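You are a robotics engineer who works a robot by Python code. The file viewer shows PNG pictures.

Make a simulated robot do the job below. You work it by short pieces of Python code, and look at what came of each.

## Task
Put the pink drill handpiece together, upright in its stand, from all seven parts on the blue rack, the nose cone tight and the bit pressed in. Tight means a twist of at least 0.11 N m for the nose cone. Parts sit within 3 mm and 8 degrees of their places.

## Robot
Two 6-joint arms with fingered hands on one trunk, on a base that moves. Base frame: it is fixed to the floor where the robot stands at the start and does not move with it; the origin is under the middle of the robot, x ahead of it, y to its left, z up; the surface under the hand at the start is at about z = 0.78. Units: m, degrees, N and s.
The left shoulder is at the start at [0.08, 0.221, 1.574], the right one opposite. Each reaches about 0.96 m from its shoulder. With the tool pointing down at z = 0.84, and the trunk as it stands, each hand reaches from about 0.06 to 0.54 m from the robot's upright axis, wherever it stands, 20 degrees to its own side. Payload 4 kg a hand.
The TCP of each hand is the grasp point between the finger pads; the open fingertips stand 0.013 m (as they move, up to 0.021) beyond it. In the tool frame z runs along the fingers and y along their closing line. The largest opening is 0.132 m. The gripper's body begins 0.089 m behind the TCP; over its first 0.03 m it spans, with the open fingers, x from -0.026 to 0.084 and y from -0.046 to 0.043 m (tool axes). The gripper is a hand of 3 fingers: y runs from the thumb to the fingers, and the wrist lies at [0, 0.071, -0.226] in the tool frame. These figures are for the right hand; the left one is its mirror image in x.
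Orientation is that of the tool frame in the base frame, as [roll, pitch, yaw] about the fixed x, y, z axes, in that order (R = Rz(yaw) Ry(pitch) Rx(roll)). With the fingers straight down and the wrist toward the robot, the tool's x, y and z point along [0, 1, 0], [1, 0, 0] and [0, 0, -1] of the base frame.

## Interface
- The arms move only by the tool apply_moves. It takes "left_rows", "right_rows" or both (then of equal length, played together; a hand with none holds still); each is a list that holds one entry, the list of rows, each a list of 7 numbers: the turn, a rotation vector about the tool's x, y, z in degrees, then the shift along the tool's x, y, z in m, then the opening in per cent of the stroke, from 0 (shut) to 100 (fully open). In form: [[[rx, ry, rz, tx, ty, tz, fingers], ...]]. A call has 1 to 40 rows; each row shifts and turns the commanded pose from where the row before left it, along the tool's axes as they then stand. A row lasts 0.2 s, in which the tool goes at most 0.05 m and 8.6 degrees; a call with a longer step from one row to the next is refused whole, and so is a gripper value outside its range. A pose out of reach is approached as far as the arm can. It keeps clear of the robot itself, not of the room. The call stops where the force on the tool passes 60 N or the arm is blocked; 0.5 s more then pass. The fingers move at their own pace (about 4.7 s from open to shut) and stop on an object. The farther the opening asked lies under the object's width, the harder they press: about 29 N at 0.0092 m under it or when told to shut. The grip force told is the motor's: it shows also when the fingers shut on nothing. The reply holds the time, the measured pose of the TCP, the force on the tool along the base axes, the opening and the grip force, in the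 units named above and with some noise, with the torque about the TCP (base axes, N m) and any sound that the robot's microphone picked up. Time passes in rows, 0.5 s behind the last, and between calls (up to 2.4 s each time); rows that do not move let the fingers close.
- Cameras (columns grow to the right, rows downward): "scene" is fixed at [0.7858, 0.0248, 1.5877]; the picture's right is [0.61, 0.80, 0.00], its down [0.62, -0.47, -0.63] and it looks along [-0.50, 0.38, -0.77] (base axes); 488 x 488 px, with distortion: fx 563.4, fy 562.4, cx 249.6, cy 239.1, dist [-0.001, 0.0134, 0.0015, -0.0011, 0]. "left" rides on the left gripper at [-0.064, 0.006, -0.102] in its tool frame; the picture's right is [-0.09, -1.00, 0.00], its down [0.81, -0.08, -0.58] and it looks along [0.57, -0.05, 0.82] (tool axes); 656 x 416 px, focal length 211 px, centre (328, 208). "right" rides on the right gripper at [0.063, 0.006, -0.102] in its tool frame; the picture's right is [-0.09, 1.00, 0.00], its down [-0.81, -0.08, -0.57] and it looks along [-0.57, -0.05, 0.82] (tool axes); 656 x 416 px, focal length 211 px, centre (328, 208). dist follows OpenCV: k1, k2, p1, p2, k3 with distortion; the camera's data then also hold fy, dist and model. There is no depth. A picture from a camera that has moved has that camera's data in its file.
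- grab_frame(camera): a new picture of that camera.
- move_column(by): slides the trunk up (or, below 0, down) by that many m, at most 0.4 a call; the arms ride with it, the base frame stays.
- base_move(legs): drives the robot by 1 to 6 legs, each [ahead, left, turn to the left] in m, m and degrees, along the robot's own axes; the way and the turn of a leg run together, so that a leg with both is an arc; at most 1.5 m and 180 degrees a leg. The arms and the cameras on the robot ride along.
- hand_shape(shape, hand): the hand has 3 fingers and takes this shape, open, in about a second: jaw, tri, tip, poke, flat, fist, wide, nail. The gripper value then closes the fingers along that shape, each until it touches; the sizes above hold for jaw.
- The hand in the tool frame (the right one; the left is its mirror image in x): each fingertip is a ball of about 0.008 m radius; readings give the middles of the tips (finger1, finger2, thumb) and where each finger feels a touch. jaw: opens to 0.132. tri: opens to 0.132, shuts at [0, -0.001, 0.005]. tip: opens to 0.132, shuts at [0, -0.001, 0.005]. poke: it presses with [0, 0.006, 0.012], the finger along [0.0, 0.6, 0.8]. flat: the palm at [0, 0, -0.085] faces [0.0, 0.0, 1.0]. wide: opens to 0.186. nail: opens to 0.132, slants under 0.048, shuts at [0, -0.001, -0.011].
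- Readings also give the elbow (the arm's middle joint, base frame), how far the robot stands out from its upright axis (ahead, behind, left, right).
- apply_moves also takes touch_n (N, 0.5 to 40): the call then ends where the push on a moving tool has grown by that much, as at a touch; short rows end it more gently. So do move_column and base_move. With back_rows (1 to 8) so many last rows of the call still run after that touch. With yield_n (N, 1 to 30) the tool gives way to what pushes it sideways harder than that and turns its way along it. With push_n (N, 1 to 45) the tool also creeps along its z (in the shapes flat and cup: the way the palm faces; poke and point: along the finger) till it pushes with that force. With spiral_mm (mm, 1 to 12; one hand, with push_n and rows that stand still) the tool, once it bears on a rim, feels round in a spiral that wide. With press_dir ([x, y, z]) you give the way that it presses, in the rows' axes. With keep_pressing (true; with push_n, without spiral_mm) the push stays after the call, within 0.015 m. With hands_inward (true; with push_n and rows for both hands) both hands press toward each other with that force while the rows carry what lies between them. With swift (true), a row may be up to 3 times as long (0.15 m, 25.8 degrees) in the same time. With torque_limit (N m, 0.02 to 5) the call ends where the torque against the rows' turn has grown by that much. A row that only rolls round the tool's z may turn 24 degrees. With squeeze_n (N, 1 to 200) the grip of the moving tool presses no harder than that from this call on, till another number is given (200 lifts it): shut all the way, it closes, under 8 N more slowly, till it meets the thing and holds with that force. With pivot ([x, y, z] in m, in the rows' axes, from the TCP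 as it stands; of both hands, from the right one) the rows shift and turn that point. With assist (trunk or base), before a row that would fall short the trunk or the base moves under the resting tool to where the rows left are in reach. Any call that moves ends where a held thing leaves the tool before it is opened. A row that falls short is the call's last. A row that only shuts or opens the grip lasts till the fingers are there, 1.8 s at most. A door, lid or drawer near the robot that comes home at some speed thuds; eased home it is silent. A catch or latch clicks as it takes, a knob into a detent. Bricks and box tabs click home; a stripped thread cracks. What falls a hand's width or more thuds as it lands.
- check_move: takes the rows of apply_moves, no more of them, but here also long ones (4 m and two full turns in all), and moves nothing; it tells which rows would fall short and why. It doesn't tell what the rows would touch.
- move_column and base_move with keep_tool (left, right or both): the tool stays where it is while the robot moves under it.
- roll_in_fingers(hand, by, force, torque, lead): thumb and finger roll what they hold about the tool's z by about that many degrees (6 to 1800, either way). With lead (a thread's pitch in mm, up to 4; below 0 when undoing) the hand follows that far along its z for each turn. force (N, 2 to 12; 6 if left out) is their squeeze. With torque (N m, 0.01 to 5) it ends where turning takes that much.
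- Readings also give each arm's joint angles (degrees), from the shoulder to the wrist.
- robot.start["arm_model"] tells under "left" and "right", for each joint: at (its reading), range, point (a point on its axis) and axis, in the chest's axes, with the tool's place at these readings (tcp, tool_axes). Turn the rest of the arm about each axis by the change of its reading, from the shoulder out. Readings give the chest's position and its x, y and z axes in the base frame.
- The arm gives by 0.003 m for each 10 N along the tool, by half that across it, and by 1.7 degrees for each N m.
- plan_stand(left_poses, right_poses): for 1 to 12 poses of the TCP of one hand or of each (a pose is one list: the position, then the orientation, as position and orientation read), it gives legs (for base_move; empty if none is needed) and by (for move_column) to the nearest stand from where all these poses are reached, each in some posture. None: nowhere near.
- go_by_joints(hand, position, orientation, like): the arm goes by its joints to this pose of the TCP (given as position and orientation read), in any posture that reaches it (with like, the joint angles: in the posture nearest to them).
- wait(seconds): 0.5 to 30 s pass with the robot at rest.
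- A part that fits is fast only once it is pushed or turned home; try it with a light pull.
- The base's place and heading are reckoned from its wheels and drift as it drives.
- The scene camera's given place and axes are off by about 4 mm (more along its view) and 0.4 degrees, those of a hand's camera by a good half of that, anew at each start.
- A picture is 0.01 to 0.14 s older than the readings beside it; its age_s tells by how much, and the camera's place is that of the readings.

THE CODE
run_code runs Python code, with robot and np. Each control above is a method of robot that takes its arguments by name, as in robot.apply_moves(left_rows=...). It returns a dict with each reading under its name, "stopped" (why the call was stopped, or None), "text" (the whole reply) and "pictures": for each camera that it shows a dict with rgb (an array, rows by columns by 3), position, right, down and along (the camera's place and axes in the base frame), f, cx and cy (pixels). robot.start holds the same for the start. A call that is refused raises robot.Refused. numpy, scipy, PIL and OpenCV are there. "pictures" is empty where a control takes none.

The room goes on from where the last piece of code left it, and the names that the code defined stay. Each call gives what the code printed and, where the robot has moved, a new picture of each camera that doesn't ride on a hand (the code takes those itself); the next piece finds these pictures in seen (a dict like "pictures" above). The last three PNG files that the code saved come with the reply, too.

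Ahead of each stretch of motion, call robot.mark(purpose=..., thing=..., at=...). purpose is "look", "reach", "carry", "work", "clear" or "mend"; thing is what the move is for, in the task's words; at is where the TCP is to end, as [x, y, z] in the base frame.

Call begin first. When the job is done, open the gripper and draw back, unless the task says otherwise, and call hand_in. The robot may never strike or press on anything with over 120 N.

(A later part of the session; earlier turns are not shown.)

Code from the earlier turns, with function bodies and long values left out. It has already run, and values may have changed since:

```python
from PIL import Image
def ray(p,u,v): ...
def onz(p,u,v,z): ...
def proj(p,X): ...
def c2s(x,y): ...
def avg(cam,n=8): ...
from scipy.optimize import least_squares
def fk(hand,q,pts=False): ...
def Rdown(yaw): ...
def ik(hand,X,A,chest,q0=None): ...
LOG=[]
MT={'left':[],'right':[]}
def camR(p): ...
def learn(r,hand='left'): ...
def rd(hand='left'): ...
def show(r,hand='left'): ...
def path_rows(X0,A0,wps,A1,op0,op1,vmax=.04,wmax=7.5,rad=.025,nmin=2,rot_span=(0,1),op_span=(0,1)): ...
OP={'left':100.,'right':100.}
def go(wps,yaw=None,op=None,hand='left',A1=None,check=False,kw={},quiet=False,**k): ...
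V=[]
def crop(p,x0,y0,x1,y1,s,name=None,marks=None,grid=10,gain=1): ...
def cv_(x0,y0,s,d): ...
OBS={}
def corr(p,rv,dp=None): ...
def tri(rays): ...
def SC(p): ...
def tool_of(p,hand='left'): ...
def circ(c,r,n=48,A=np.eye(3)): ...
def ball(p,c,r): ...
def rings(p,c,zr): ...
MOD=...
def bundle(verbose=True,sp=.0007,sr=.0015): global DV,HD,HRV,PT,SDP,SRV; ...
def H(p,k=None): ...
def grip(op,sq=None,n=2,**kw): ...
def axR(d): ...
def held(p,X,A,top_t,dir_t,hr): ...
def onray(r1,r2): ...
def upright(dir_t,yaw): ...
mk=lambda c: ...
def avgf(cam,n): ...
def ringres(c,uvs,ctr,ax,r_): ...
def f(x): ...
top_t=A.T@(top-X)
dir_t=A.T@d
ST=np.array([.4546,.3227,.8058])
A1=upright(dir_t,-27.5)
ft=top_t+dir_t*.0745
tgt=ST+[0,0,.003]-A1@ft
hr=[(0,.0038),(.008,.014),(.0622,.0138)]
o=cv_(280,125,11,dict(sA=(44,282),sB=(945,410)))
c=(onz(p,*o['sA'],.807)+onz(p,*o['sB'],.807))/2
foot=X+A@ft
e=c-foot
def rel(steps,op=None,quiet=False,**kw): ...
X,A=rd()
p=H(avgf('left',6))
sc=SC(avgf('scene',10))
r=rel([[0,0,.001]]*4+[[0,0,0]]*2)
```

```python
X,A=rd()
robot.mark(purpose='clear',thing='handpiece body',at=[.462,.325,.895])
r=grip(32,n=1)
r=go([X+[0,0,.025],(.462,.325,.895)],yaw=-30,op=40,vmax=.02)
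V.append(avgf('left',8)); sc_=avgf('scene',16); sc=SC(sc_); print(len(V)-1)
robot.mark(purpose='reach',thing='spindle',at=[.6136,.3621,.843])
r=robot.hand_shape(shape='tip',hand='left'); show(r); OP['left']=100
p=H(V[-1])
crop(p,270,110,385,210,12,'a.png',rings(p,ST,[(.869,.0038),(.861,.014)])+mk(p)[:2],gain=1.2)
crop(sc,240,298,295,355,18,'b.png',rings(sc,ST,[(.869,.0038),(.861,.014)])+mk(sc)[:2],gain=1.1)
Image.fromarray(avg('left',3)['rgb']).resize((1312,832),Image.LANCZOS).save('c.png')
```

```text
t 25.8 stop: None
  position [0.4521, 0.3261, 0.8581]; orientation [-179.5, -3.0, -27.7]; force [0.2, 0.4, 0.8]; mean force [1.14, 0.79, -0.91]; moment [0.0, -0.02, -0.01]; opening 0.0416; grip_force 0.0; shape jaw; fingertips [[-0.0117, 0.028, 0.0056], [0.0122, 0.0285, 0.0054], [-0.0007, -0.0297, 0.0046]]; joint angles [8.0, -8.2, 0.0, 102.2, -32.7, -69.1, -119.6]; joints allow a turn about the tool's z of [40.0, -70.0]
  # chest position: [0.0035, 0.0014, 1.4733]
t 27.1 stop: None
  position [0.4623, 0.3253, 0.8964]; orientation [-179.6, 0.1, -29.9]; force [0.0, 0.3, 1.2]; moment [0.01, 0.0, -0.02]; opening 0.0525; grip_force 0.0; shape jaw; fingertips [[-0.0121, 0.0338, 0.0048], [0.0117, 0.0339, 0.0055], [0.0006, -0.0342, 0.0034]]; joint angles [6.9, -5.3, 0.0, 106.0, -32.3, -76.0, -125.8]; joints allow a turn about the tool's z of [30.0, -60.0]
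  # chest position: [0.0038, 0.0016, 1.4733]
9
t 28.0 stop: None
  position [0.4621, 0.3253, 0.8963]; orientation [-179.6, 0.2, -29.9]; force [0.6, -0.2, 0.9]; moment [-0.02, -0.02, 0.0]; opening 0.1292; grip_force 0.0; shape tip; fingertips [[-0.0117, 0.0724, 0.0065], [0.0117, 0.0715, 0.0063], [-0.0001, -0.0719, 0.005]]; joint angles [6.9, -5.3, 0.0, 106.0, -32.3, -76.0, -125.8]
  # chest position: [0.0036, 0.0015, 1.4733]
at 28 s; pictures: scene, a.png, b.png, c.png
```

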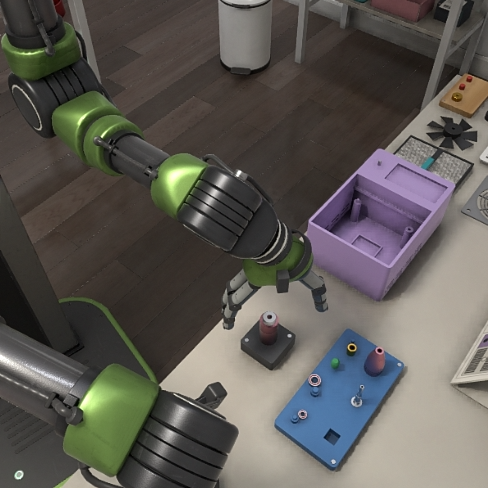

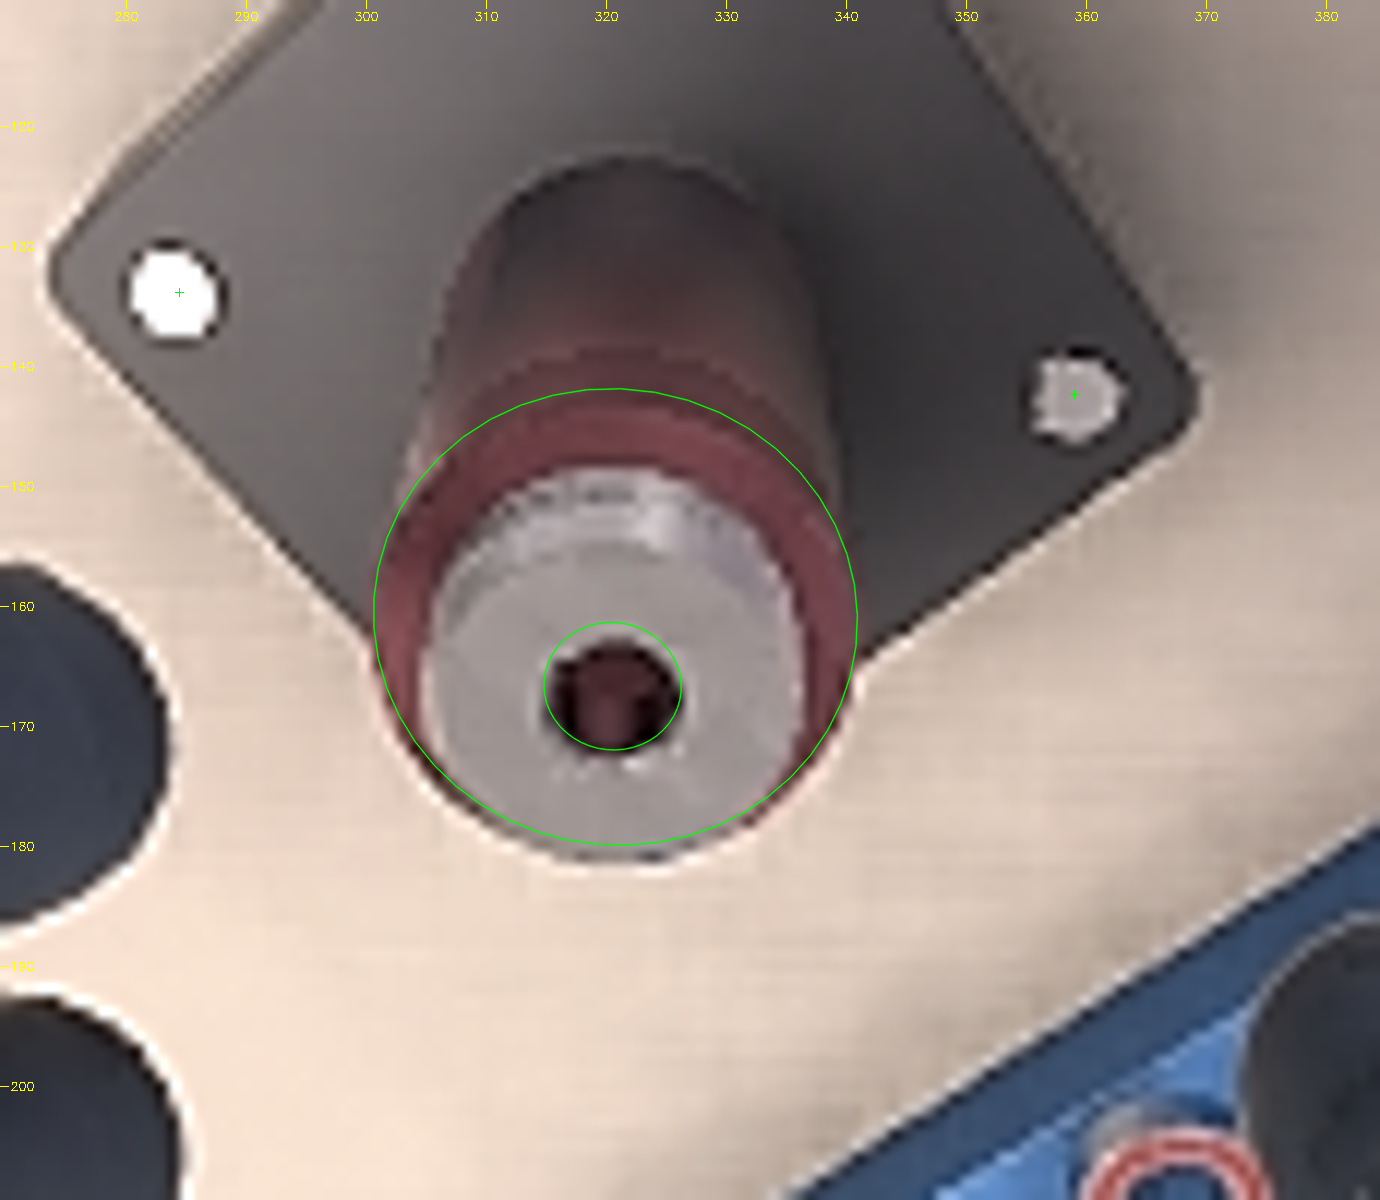

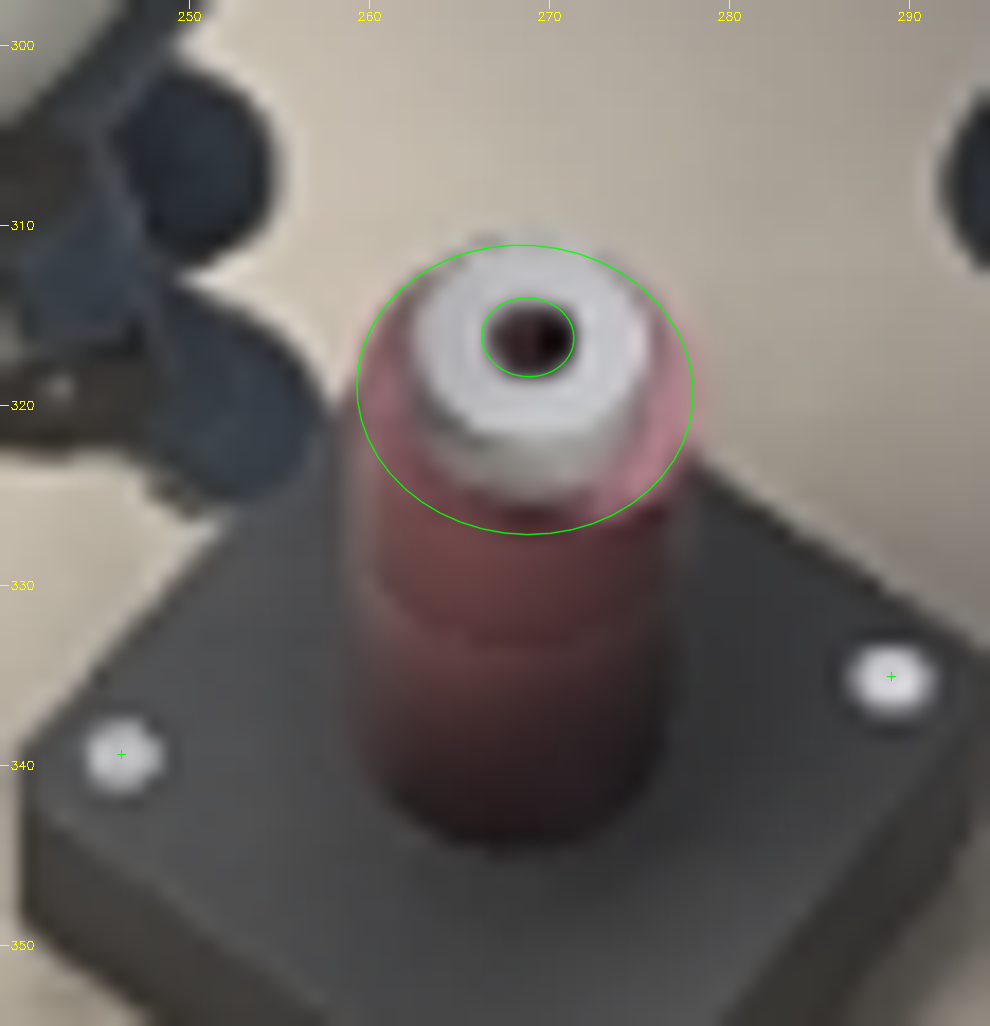

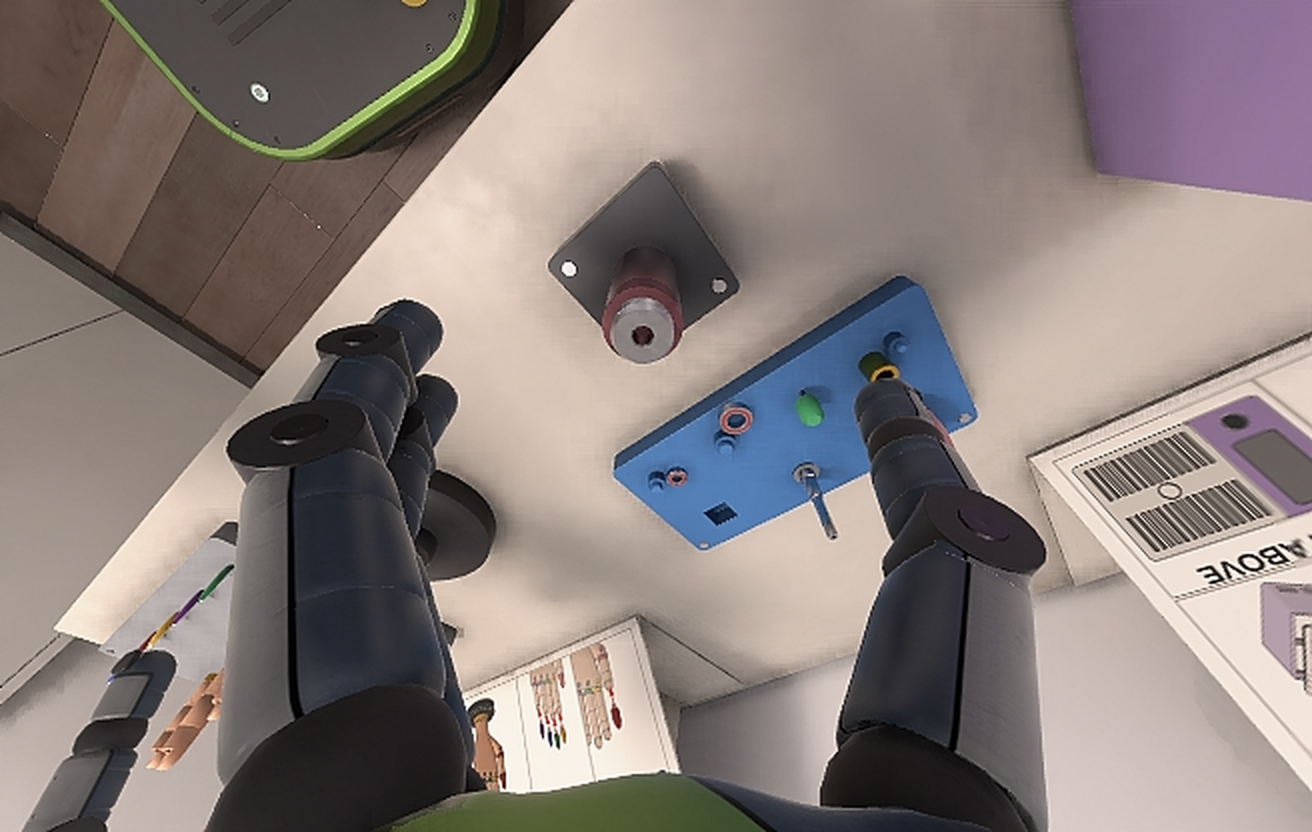

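```python
OBS[9]=cv_(270,110,12,dict(sA=(175,295),sB=(1075,399),btop=(615,696)))
OBS['s2']=cv_(240,298,18,dict(sA=(123,756),sB=(891,680),btop=(531,339)))
bundle(False); print(PT['btop'],PT['spin'],PT['flange'])
g=PT['spin']
robot.mark(purpose='reach',thing='spindle',at=[g[0],g[1],.843])
r=go([(g[0]-.02,g[1]-.005,.89),(g[0],g[1],.867)],yaw=-30,op=14,vmax=.0105,op_span=(0,.7)); learn(r)
V.append(avgf('left',8)); p=H(V[-1]); X,A=tool_of(V[-1]); print(len(V)-1,X)
sc=SC(avgf('scene',10))
MOD['spin']=[(.7985,.008),(.819,.004),(.8484,.003)]
tips=np.array(r['left_fingertips'])
crop(p,250,110,410,250,9,'a.png',rings(p,g,MOD['spin'])+[ball(p,X+A@t,.008) for t in tips],gain=1.5)
crop(sc,325,350,395,420,14,'b.png',gain=1.3);
```

```text
rms 0.09686463209852665 [-0.1634  0.0923 -0.1729] [0.303  0.4027 0.2288] [0.0027 0.0002 0.0003] HD [-0.0004  0.0004  0.    ]
0 [ 0.01  0.03 -0.01] [ 0.13  0.07 -0.01]
1 [-0.02  0.03  0.03] [0.05 0.4  0.3 ]
2 [-0.01 -0.05 -0.06] [-0.51 -0.22  0.26]
3 [-0.    0.01  0.01] [-0.05 -0.1  -0.28]
7 [-0.    0.    0.01] [ 0.16  0.08 -0.11]
8 [-0.02 -0.01  0.01] [ 0.29 -0.39  0.27]
9 [ 0.02  0.01 -0.01] [-0.13  0.16 -0.44]
[0.4546 0.3228 0.8691] [0.6134 0.362  0.8483] [0.6131 0.362  0.7984]
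t 32.1 stop: None
  position [0.6135, 0.3649, 0.8635]; orientation [180.0, 0.3, -30.0]; force [-0.9, 0.5, 0.0]; moment [0.04, 0.02, 0.0]; opening 0.0186; grip_force 0.1; shape tip; fingertips [[-0.0111, 0.0182, 0.005], [0.0117, 0.017, 0.005], [0.0, -0.018, 0.004]]; joint angles [9.1, 19.4, 0.0, 70.0, -33.4, -65.6, -121.6]; joints allow a turn about the tool's z of [40.0, -100.0]
  # chest position: [0.0047, 0.0016, 1.4745]
10 [0.6147 0.3635 0.8642]
at 32 s; pictures: scene, a.png, b.png
```

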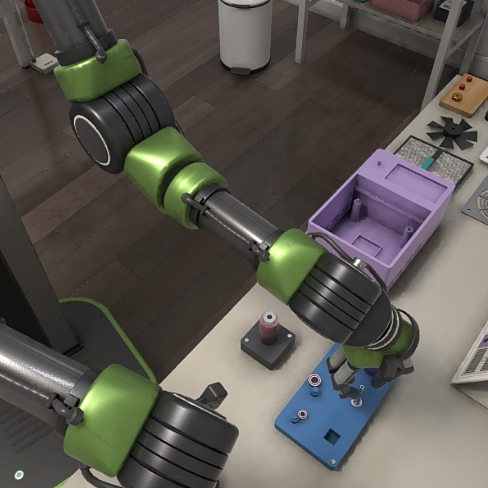

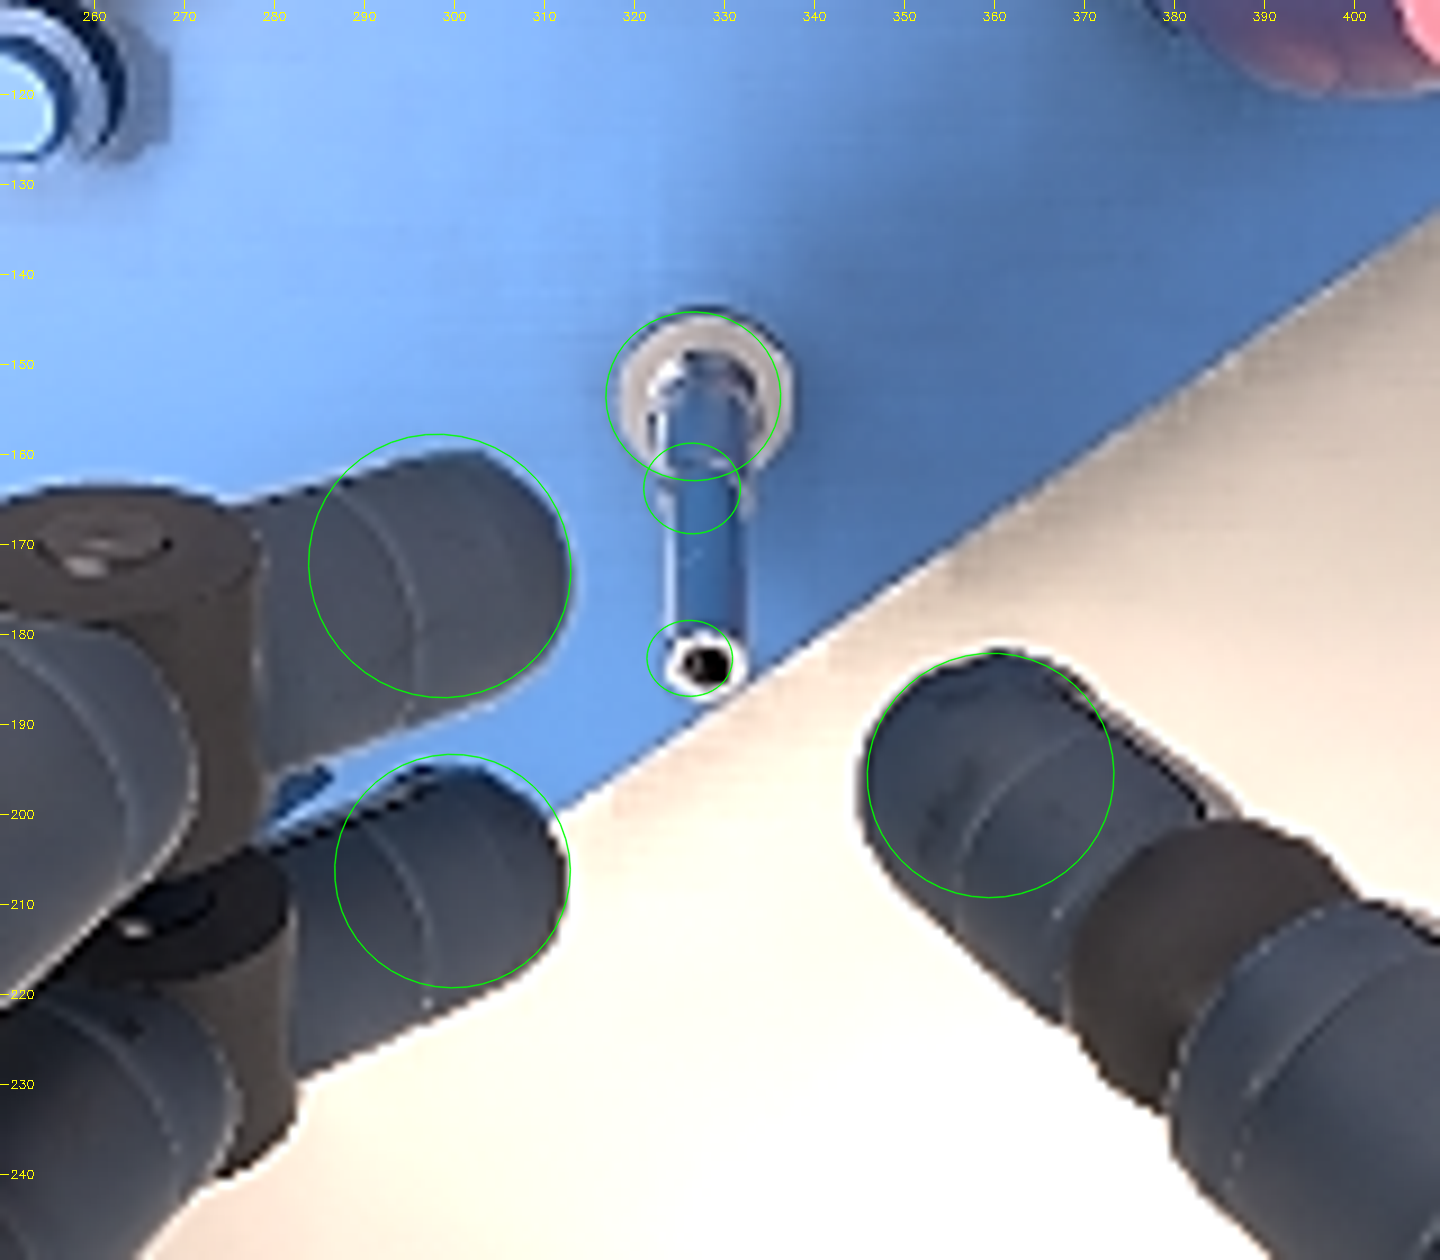

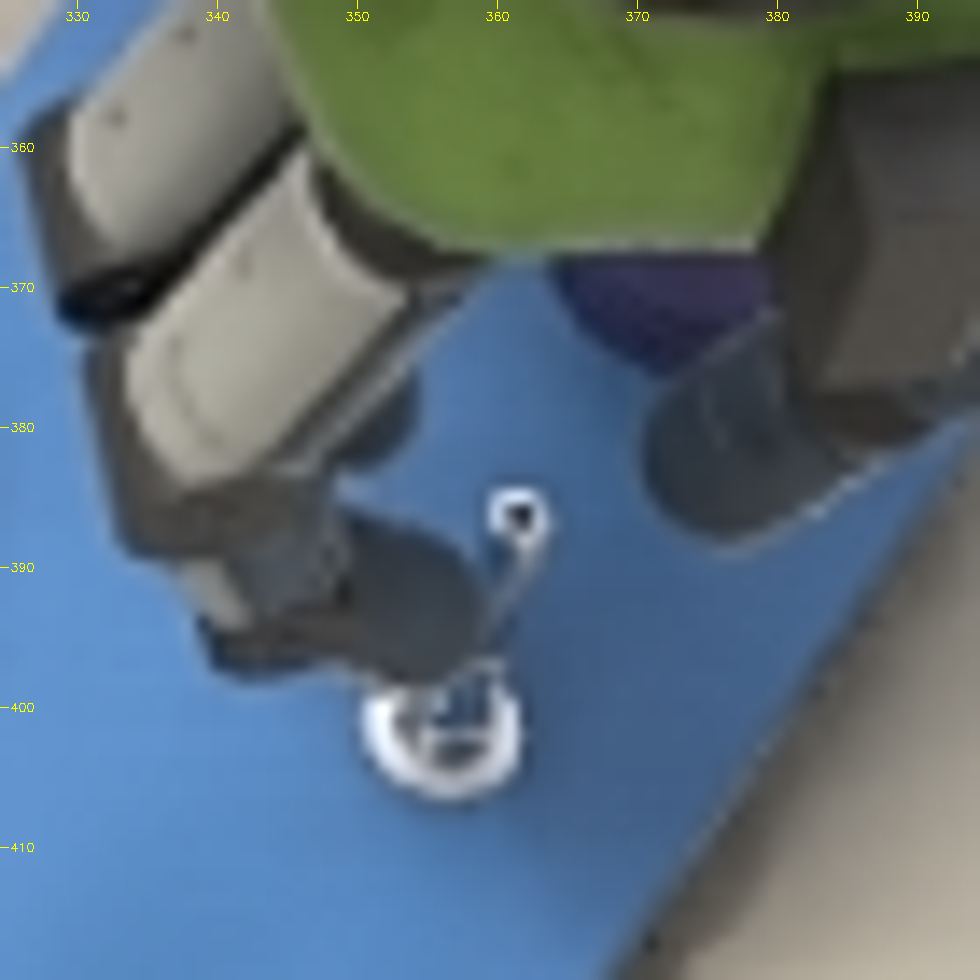

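```python
OBS[10]=cv_(250,110,9,dict(spin=(706,665),flange=(707,397)))
bundle(False); p=H(V[10],10); sc=SC(avgf('scene',16))
def tool_c(k):
    q=corr(V[k],DV[k][:3],DV[k][3:]); return tool_of(q)
X,A=tool_c(10); print(X, A.T@(PT['spin']-X))
tips=np.array([[-.0118,.0172,.005],[.0118,.0172,.005],[0,-.0178,.004]])
crop(p,275,145,385,235,12,'a.png',[ball(p,X+A@t,.008) for t in tips],gain=1.8)
crop(sc,335,365,390,410,22,'b.png',[ball(sc,X+A@t,.008) for t in tips],gain=1.5);
print(np.array([-m[1].T@m[0] for m in MT['left']]).mean(0))
```

```text
rms 0.09834327967756672 [-0.1838  0.1584 -0.1803] [0.2795 0.4219 0.1522] [0.0028 0.     0.001 ] HD [-0.0004  0.0003  0.    ]
0 [ 0.02  0.04 -0.01] [0.07 0.09 0.13]
1 [-0.01  0.04  0.03] [0.04 0.48 0.38]
2 [-0.   -0.04 -0.05] [-0.37 -0.09  0.34]
3 [0.   0.02 0.02] [ 0.19  0.1  -0.2 ]
7 [-0.    0.01  0.01] [ 0.21  0.17 -0.11]
8 [-0.02 -0.01  0.01] [ 0.35 -0.31  0.26]
9 [ 0.02  0.02 -0.01] [-0.08  0.23 -0.43]
10 [-0.01 -0.05 -0.02] [-0.47 -0.67 -0.38]
[0.6142 0.3627 0.8639] [-0.0003  0.0005  0.0154]
[-0.0629  0.0066 -0.1023]
at 32 s; pictures: a.png, b.png
```

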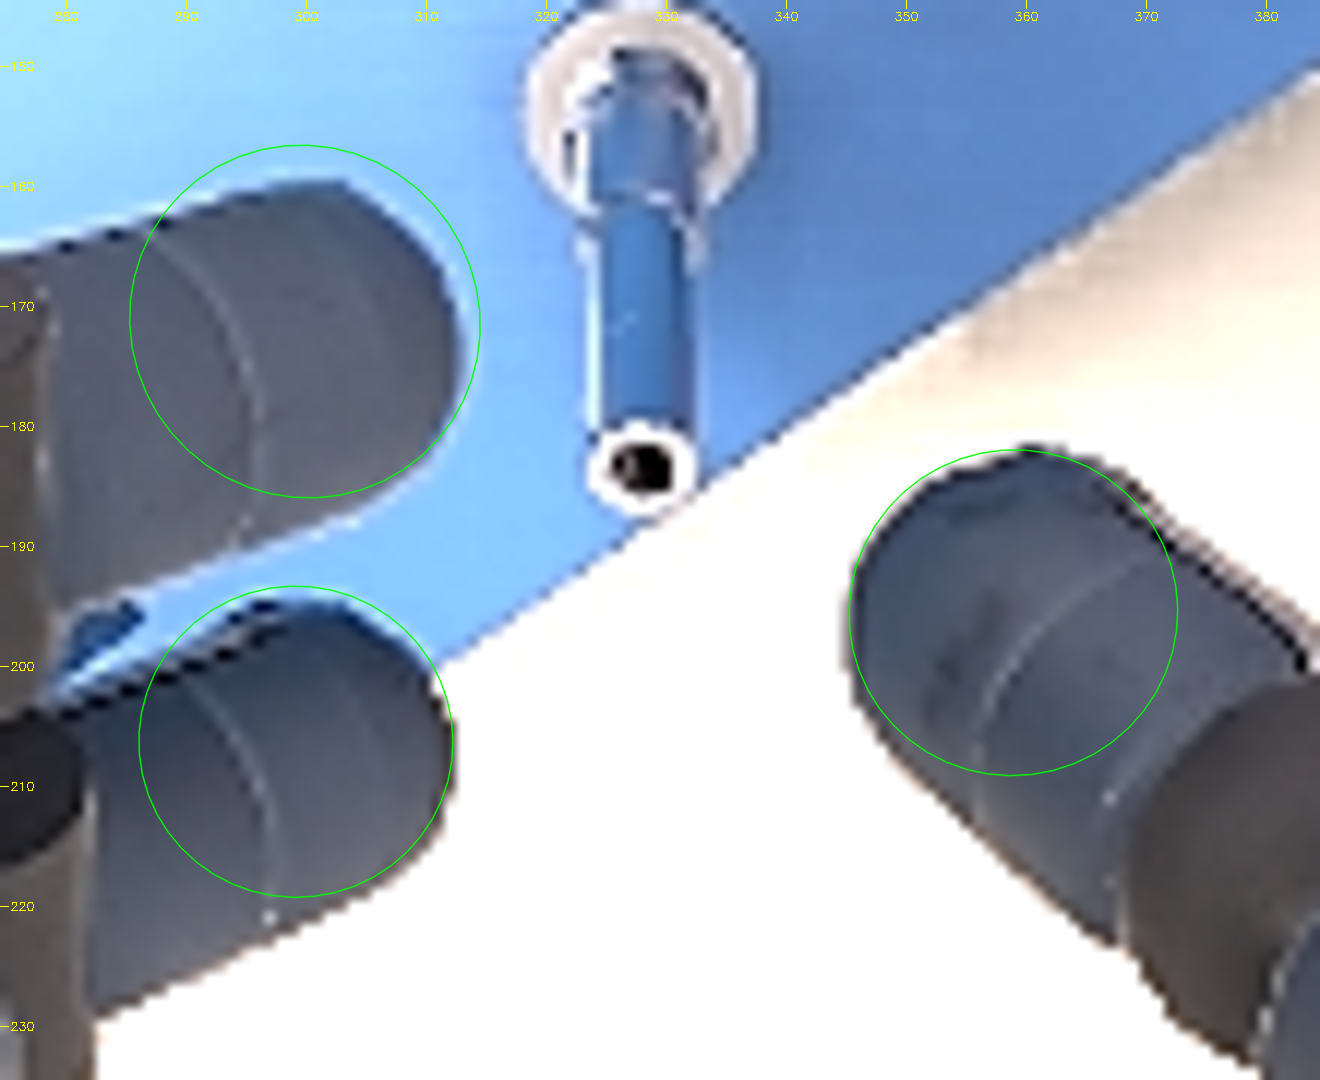

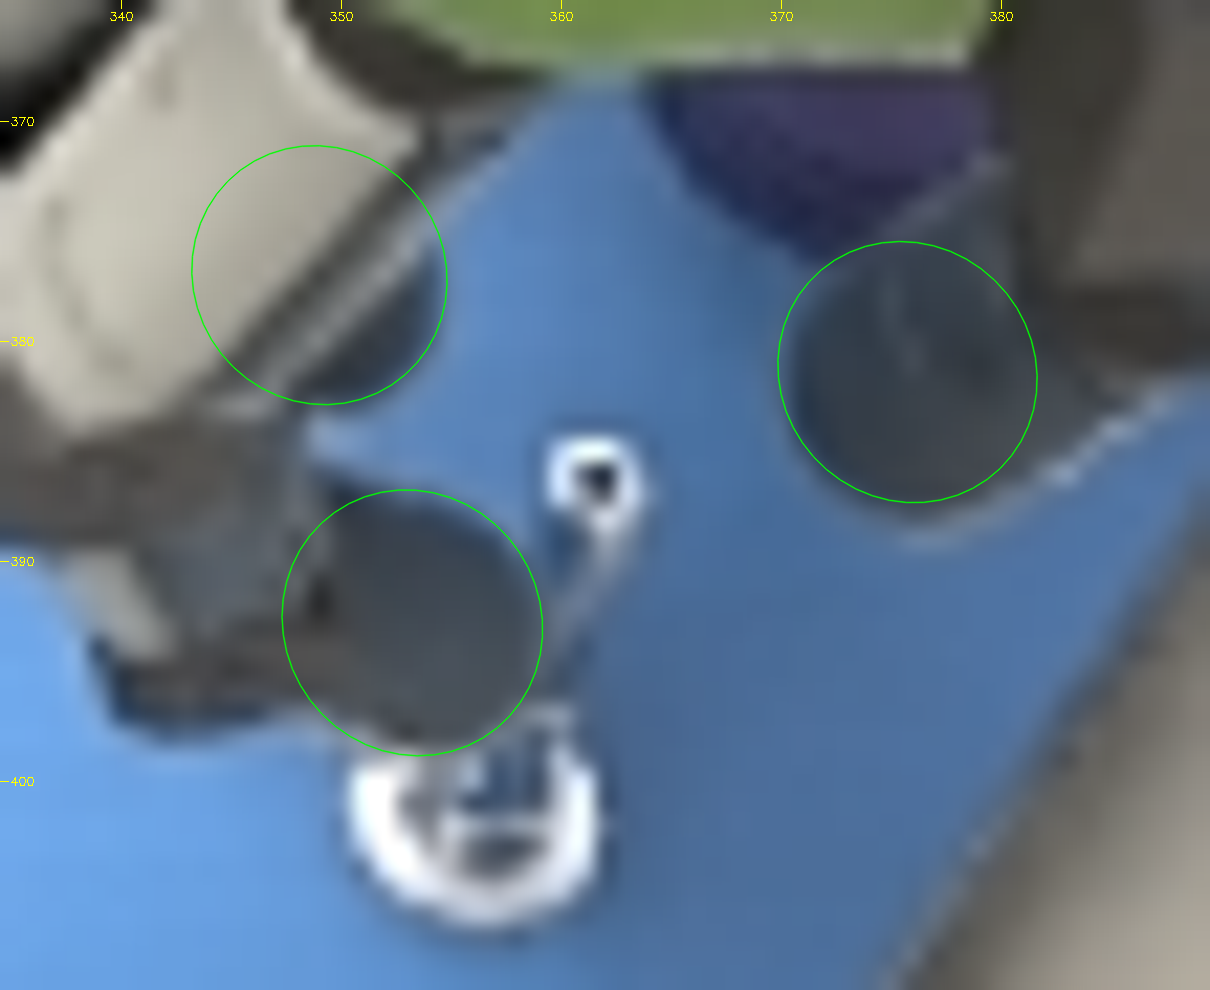

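```python
def shift(d,yaw=None,A1=None,via=[],**k):
    X,A=rd(); return go([X+np.array(v) for v in via]+[X+np.array(d)],yaw=yaw,A1=A1,**k)
tgt=PT['spin']-A@np.array([-.0055,0,-.004]); d=tgt-X; print(d)
r=shift(d,via=[[d[0],d[1],-.003]],op=8,vmax=.008,rad=.004)
V.append(avgf('left',8)); p=H(V[-1]); X,A=tool_of(V[-1]); print(len(V)-1,X,tgt)
sc=SC(avgf('scene',10))
tips=np.array(r['left_fingertips'])
crop(p,275,130,385,235,11,'a.png',rings(p,PT['spin'],MOD['spin']),gain=1.6)
crop(sc,335,365,390,415,20,'b.png',gain=1.5);
```

```text
[ 0.0043 -0.003  -0.0194]
t 33.3 stop: None
  position [0.6183, 0.3615, 0.8429]; orientation [180.0, 0.3, -30.0]; force [-0.3, -0.2, -0.3]; moment [-0.06, 0.02, 0.01]; opening 0.011; grip_force 0.0; shape tip; fingertips [[-0.0127, 0.0128, 0.0046], [0.0121, 0.0129, 0.0045], [-0.0006, -0.0127, 0.0039]]; joint angles [8.7, 20.6, 0.0, 65.0, -34.6, -62.6, -118.8]; joints allow a turn about the tool's z of [40.0, -80.0]
  # chest position: [0.0046, 0.0017, 1.4745]
11 [0.6171 0.3602 0.8446] [0.6184 0.3597 0.8445]
at 33 s; pictures: scene, a.png, b.png
```

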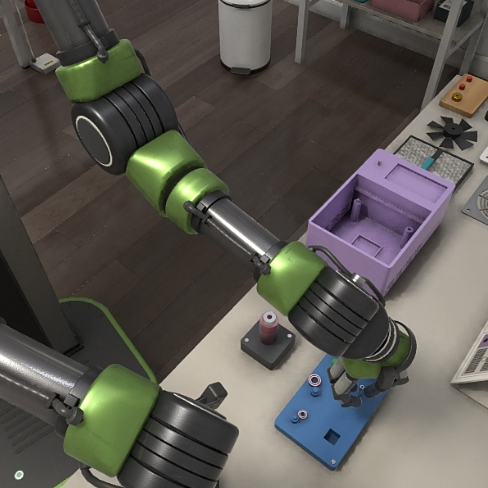

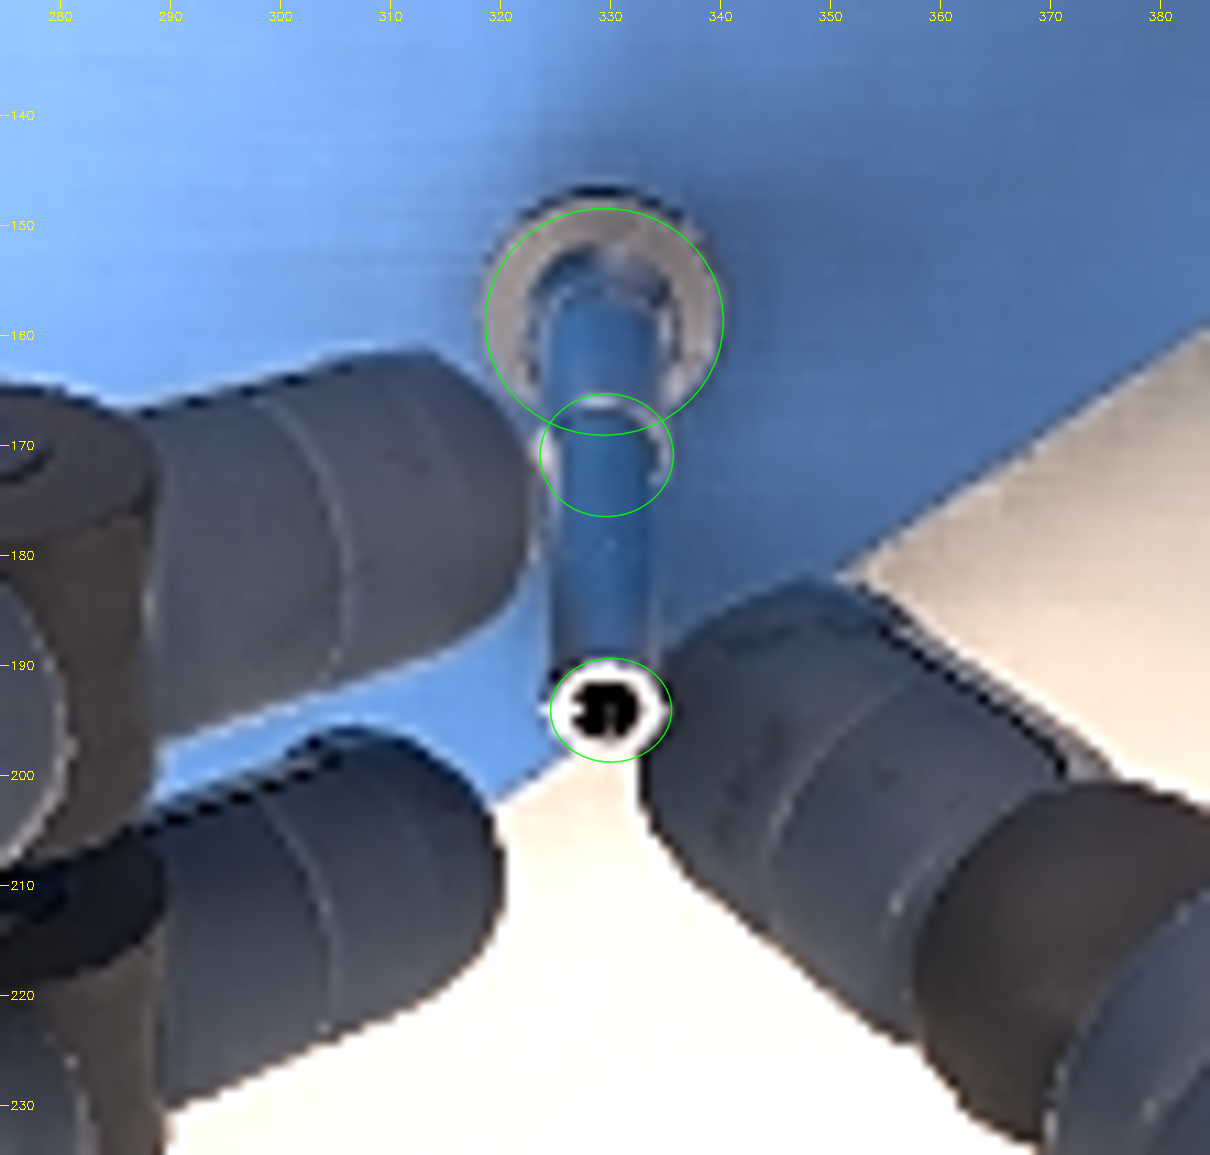

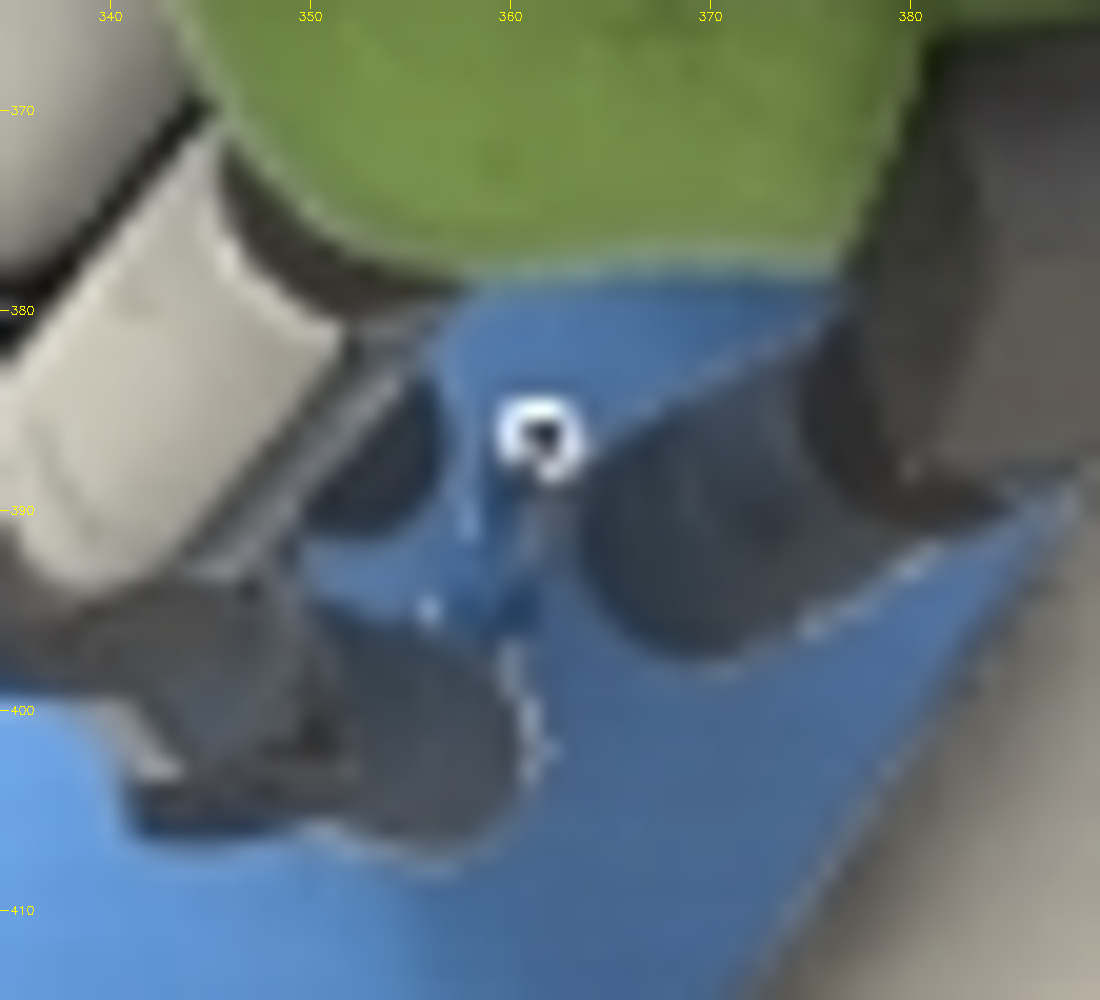

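```python
OBS[11]=cv_(275,130,11,dict(spin=(607,711),flange=(602,312)))
def locate(pr,obs,sp=.0007,spx=.15):
    # camera position shift that best explains known points
    def f(x):
        c=H(pr);c['position']=c['position']+x
        return np.r_[np.ravel([(proj(c,PT[k])-uv)/spx for k,uv in obs.items()]),x/sp]
    s=least_squares(f,np.zeros(3),x_scale=.001); q=dict(pr);q['position']=pr['position']+s.x
    print('shift',s.x*1000,'res',s.fun[:-3]*spx)
    return (H(q),)+tool_of(q)
p,X,A=locate(V[11],OBS[11]); e=A.T@(PT['spin']-X); print(e)
ex=e[0]+.0056
rows=[[0,0,0,float(ex),0,0,8],[0,0,0,0,0,0,8]] if abs(ex)>.0004 else []
r=robot.apply_moves(left_rows=[rows+[[0,0,0,0,0,0,0]]*3],squeeze_n=6); OP['left']=0; show(r)
V.append(avgf('left',8)); p=H(V[-1]); X,A=tool_of(V[-1]); print(len(V)-1,X)
sc=SC(avgf('scene',10))
crop(p,275,130,385,235,11,'a.png',rings(p,PT['spin'],MOD['spin']),gain=1.6)
crop(sc,335,365,390,415,20,'b.png',rings(sc,PT['spin'],MOD['spin'][2:]),gain=1.5);
```

```text
shift [ 0.7964 -0.1764 -1.0914] res [ 0.0376 -0.1966 -0.0456  0.2686]
[-0.0049  0.     -0.0049]
t 35.0 stop: None
  position [0.618, 0.3602, 0.8427]; orientation [180.0, 0.3, -30.0]; force [-0.4, -0.1, 0.6]; mean force [-0.09, 0.01, 0.23]; moment [-0.01, 0.02, -0.01]; opening 0.0; grip_force 5.9; shape tip; fingertips [[-0.0125, 0.0065, 0.0048], [0.0112, 0.0034, 0.004], [-0.0004, -0.0077, 0.0026]]; touch [[-0.008, 0.001, 0.0065], None, [-0.0038, -0.0025, 0.0046]]; joint angles [8.7, 20.8, 0.0, 64.6, -34.7, -62.5, -118.6]; joints allow a turn about the tool's z of [40.0, -70.0]
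  # chest position: [0.0046, 0.0016, 1.4745]
12 [0.6195 0.3595 0.8448]
at 35 s; pictures: scene, a.png, b.png
```

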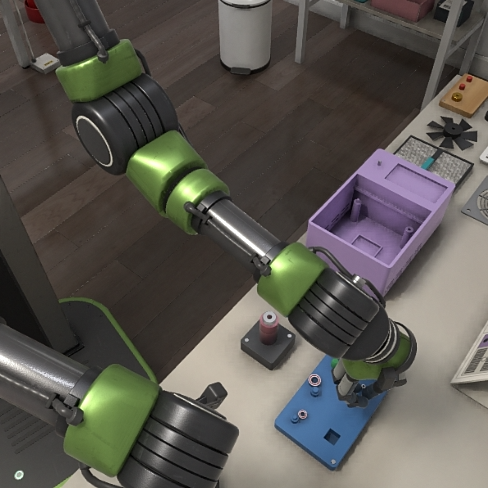

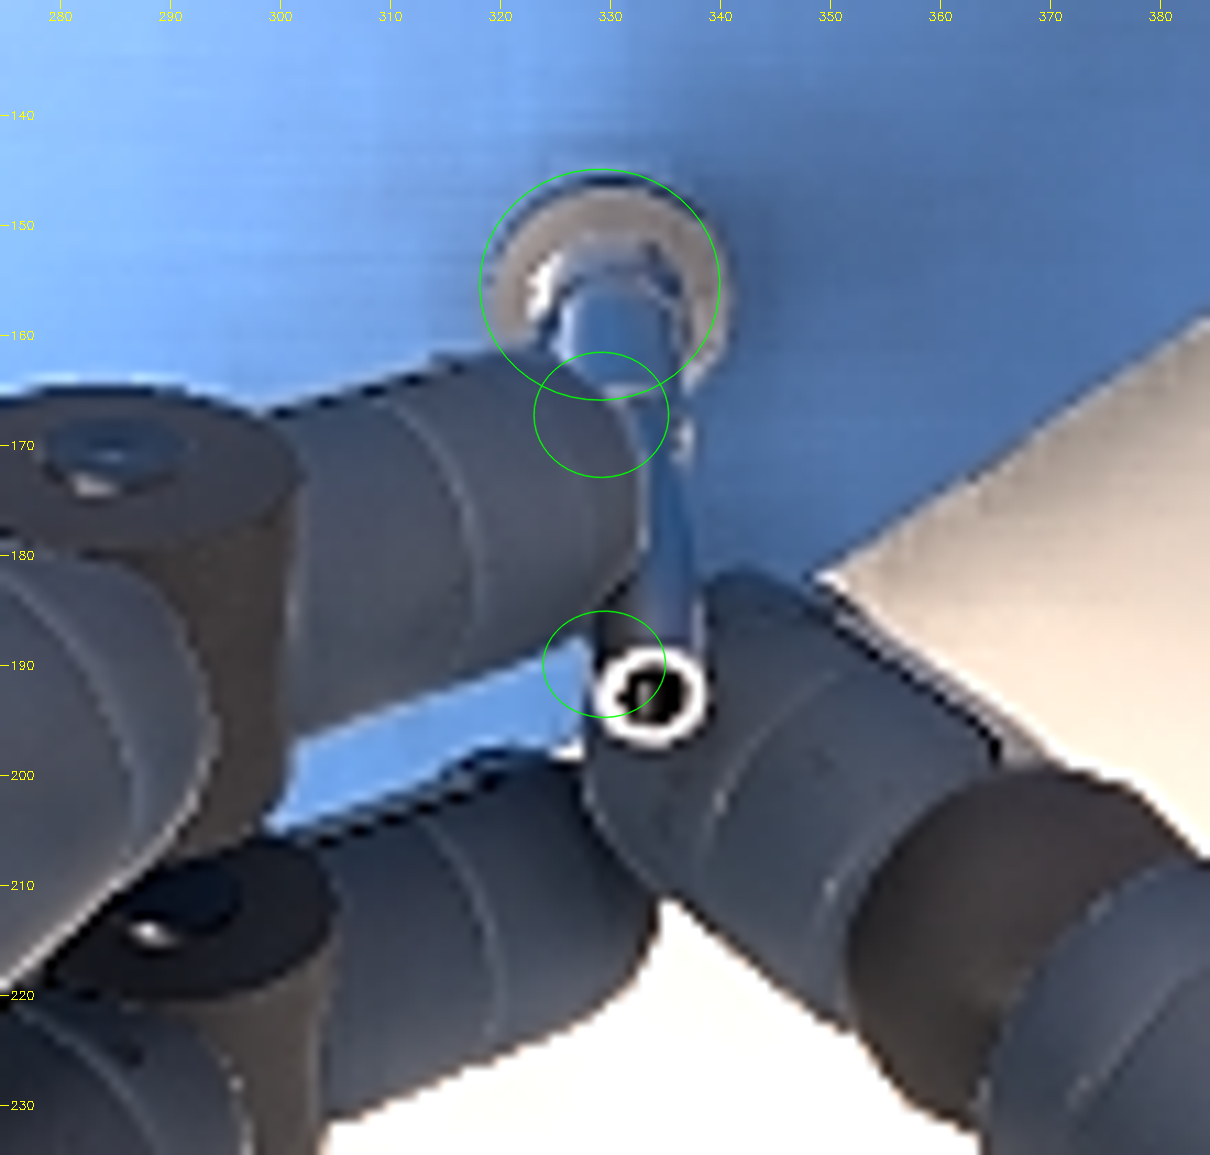

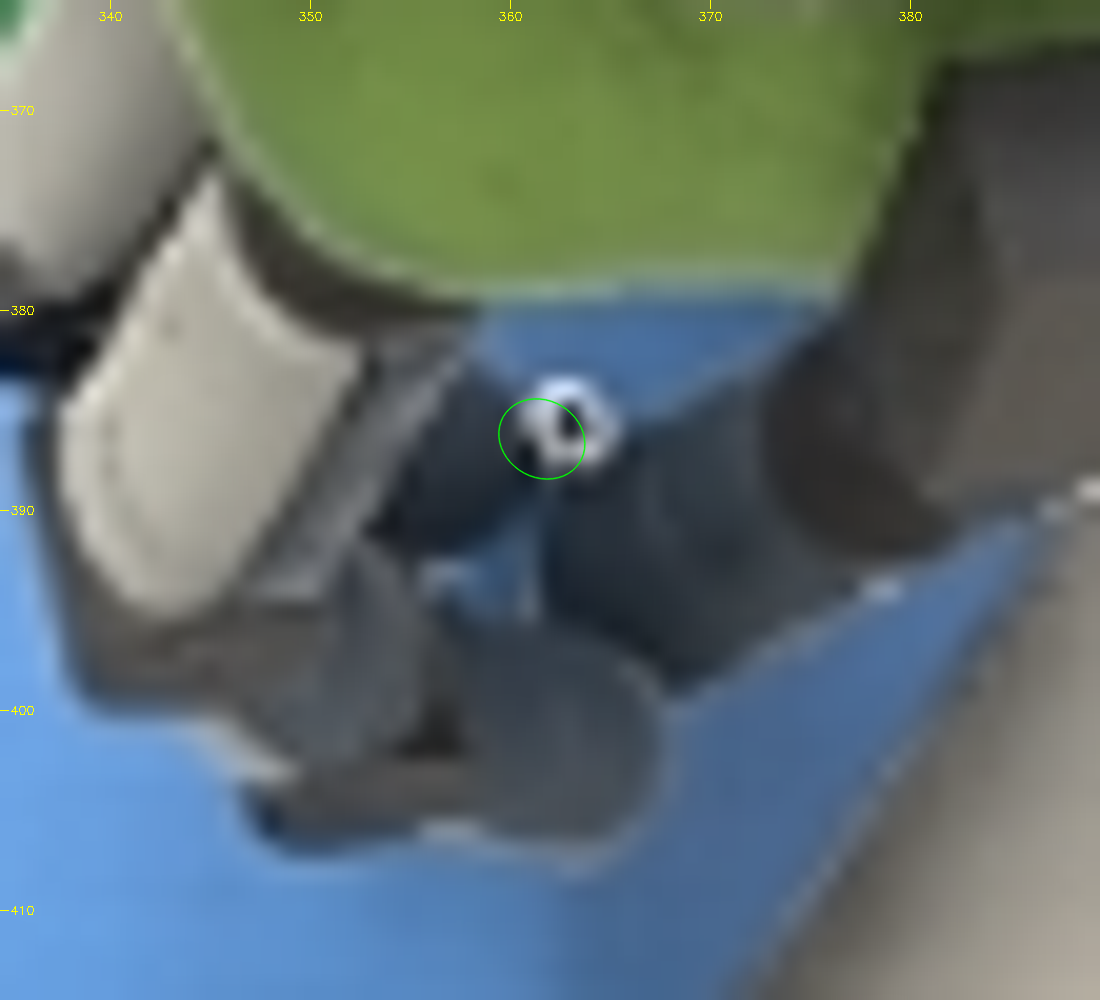

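```python
robot.mark(purpose='carry',thing='spindle',at=[.459,.320,.916])
r=rel([[.00005,.0001,.002],[.00005,.0001,.003],[0,.0001,.002]])
V.append(avgf('left',8)); p=H(V[-1]); X,A=tool_of(V[-1]); print(len(V)-1,X)
sc=SC(avgf('scene',10))
Image.fromarray(np.hstack([crop(v,300,135,360,215,11,None,gain=1.6) for v in V[-2:]])).save('a.png')
crop(sc,335,365,390,415,16,'b.png',rings(sc,PT['spin'],MOD['spin'][2:]),gain=1.5);
```

```text
t 36.0 stop: None
  position [0.6189, 0.361, 0.8515]; orientation [180.0, 0.2, -30.0]; force [-0.9, 0.1, -1.3]; moment [0.0, -0.02, 0.0]; opening 0.0; grip_force 5.5; shape tip; fingertips [[-0.0125, 0.0065, 0.0048], [0.0112, 0.0034, 0.004], [-0.0004, -0.0077, 0.0026]]; touch [[-0.0088, 0.002, 0.0059], None, [-0.0033, -0.0025, 0.0044]]; joint angles [8.8, 20.5, 0.0, 66.3, -34.3, -63.6, -119.6]; joints allow a turn about the tool's z of [40.0, -80.0]
  # chest position: [0.0045, 0.0016, 1.4745]
13 [0.6177 0.3606 0.8514]
at 36 s; pictures: scene, a.png, b.png
```

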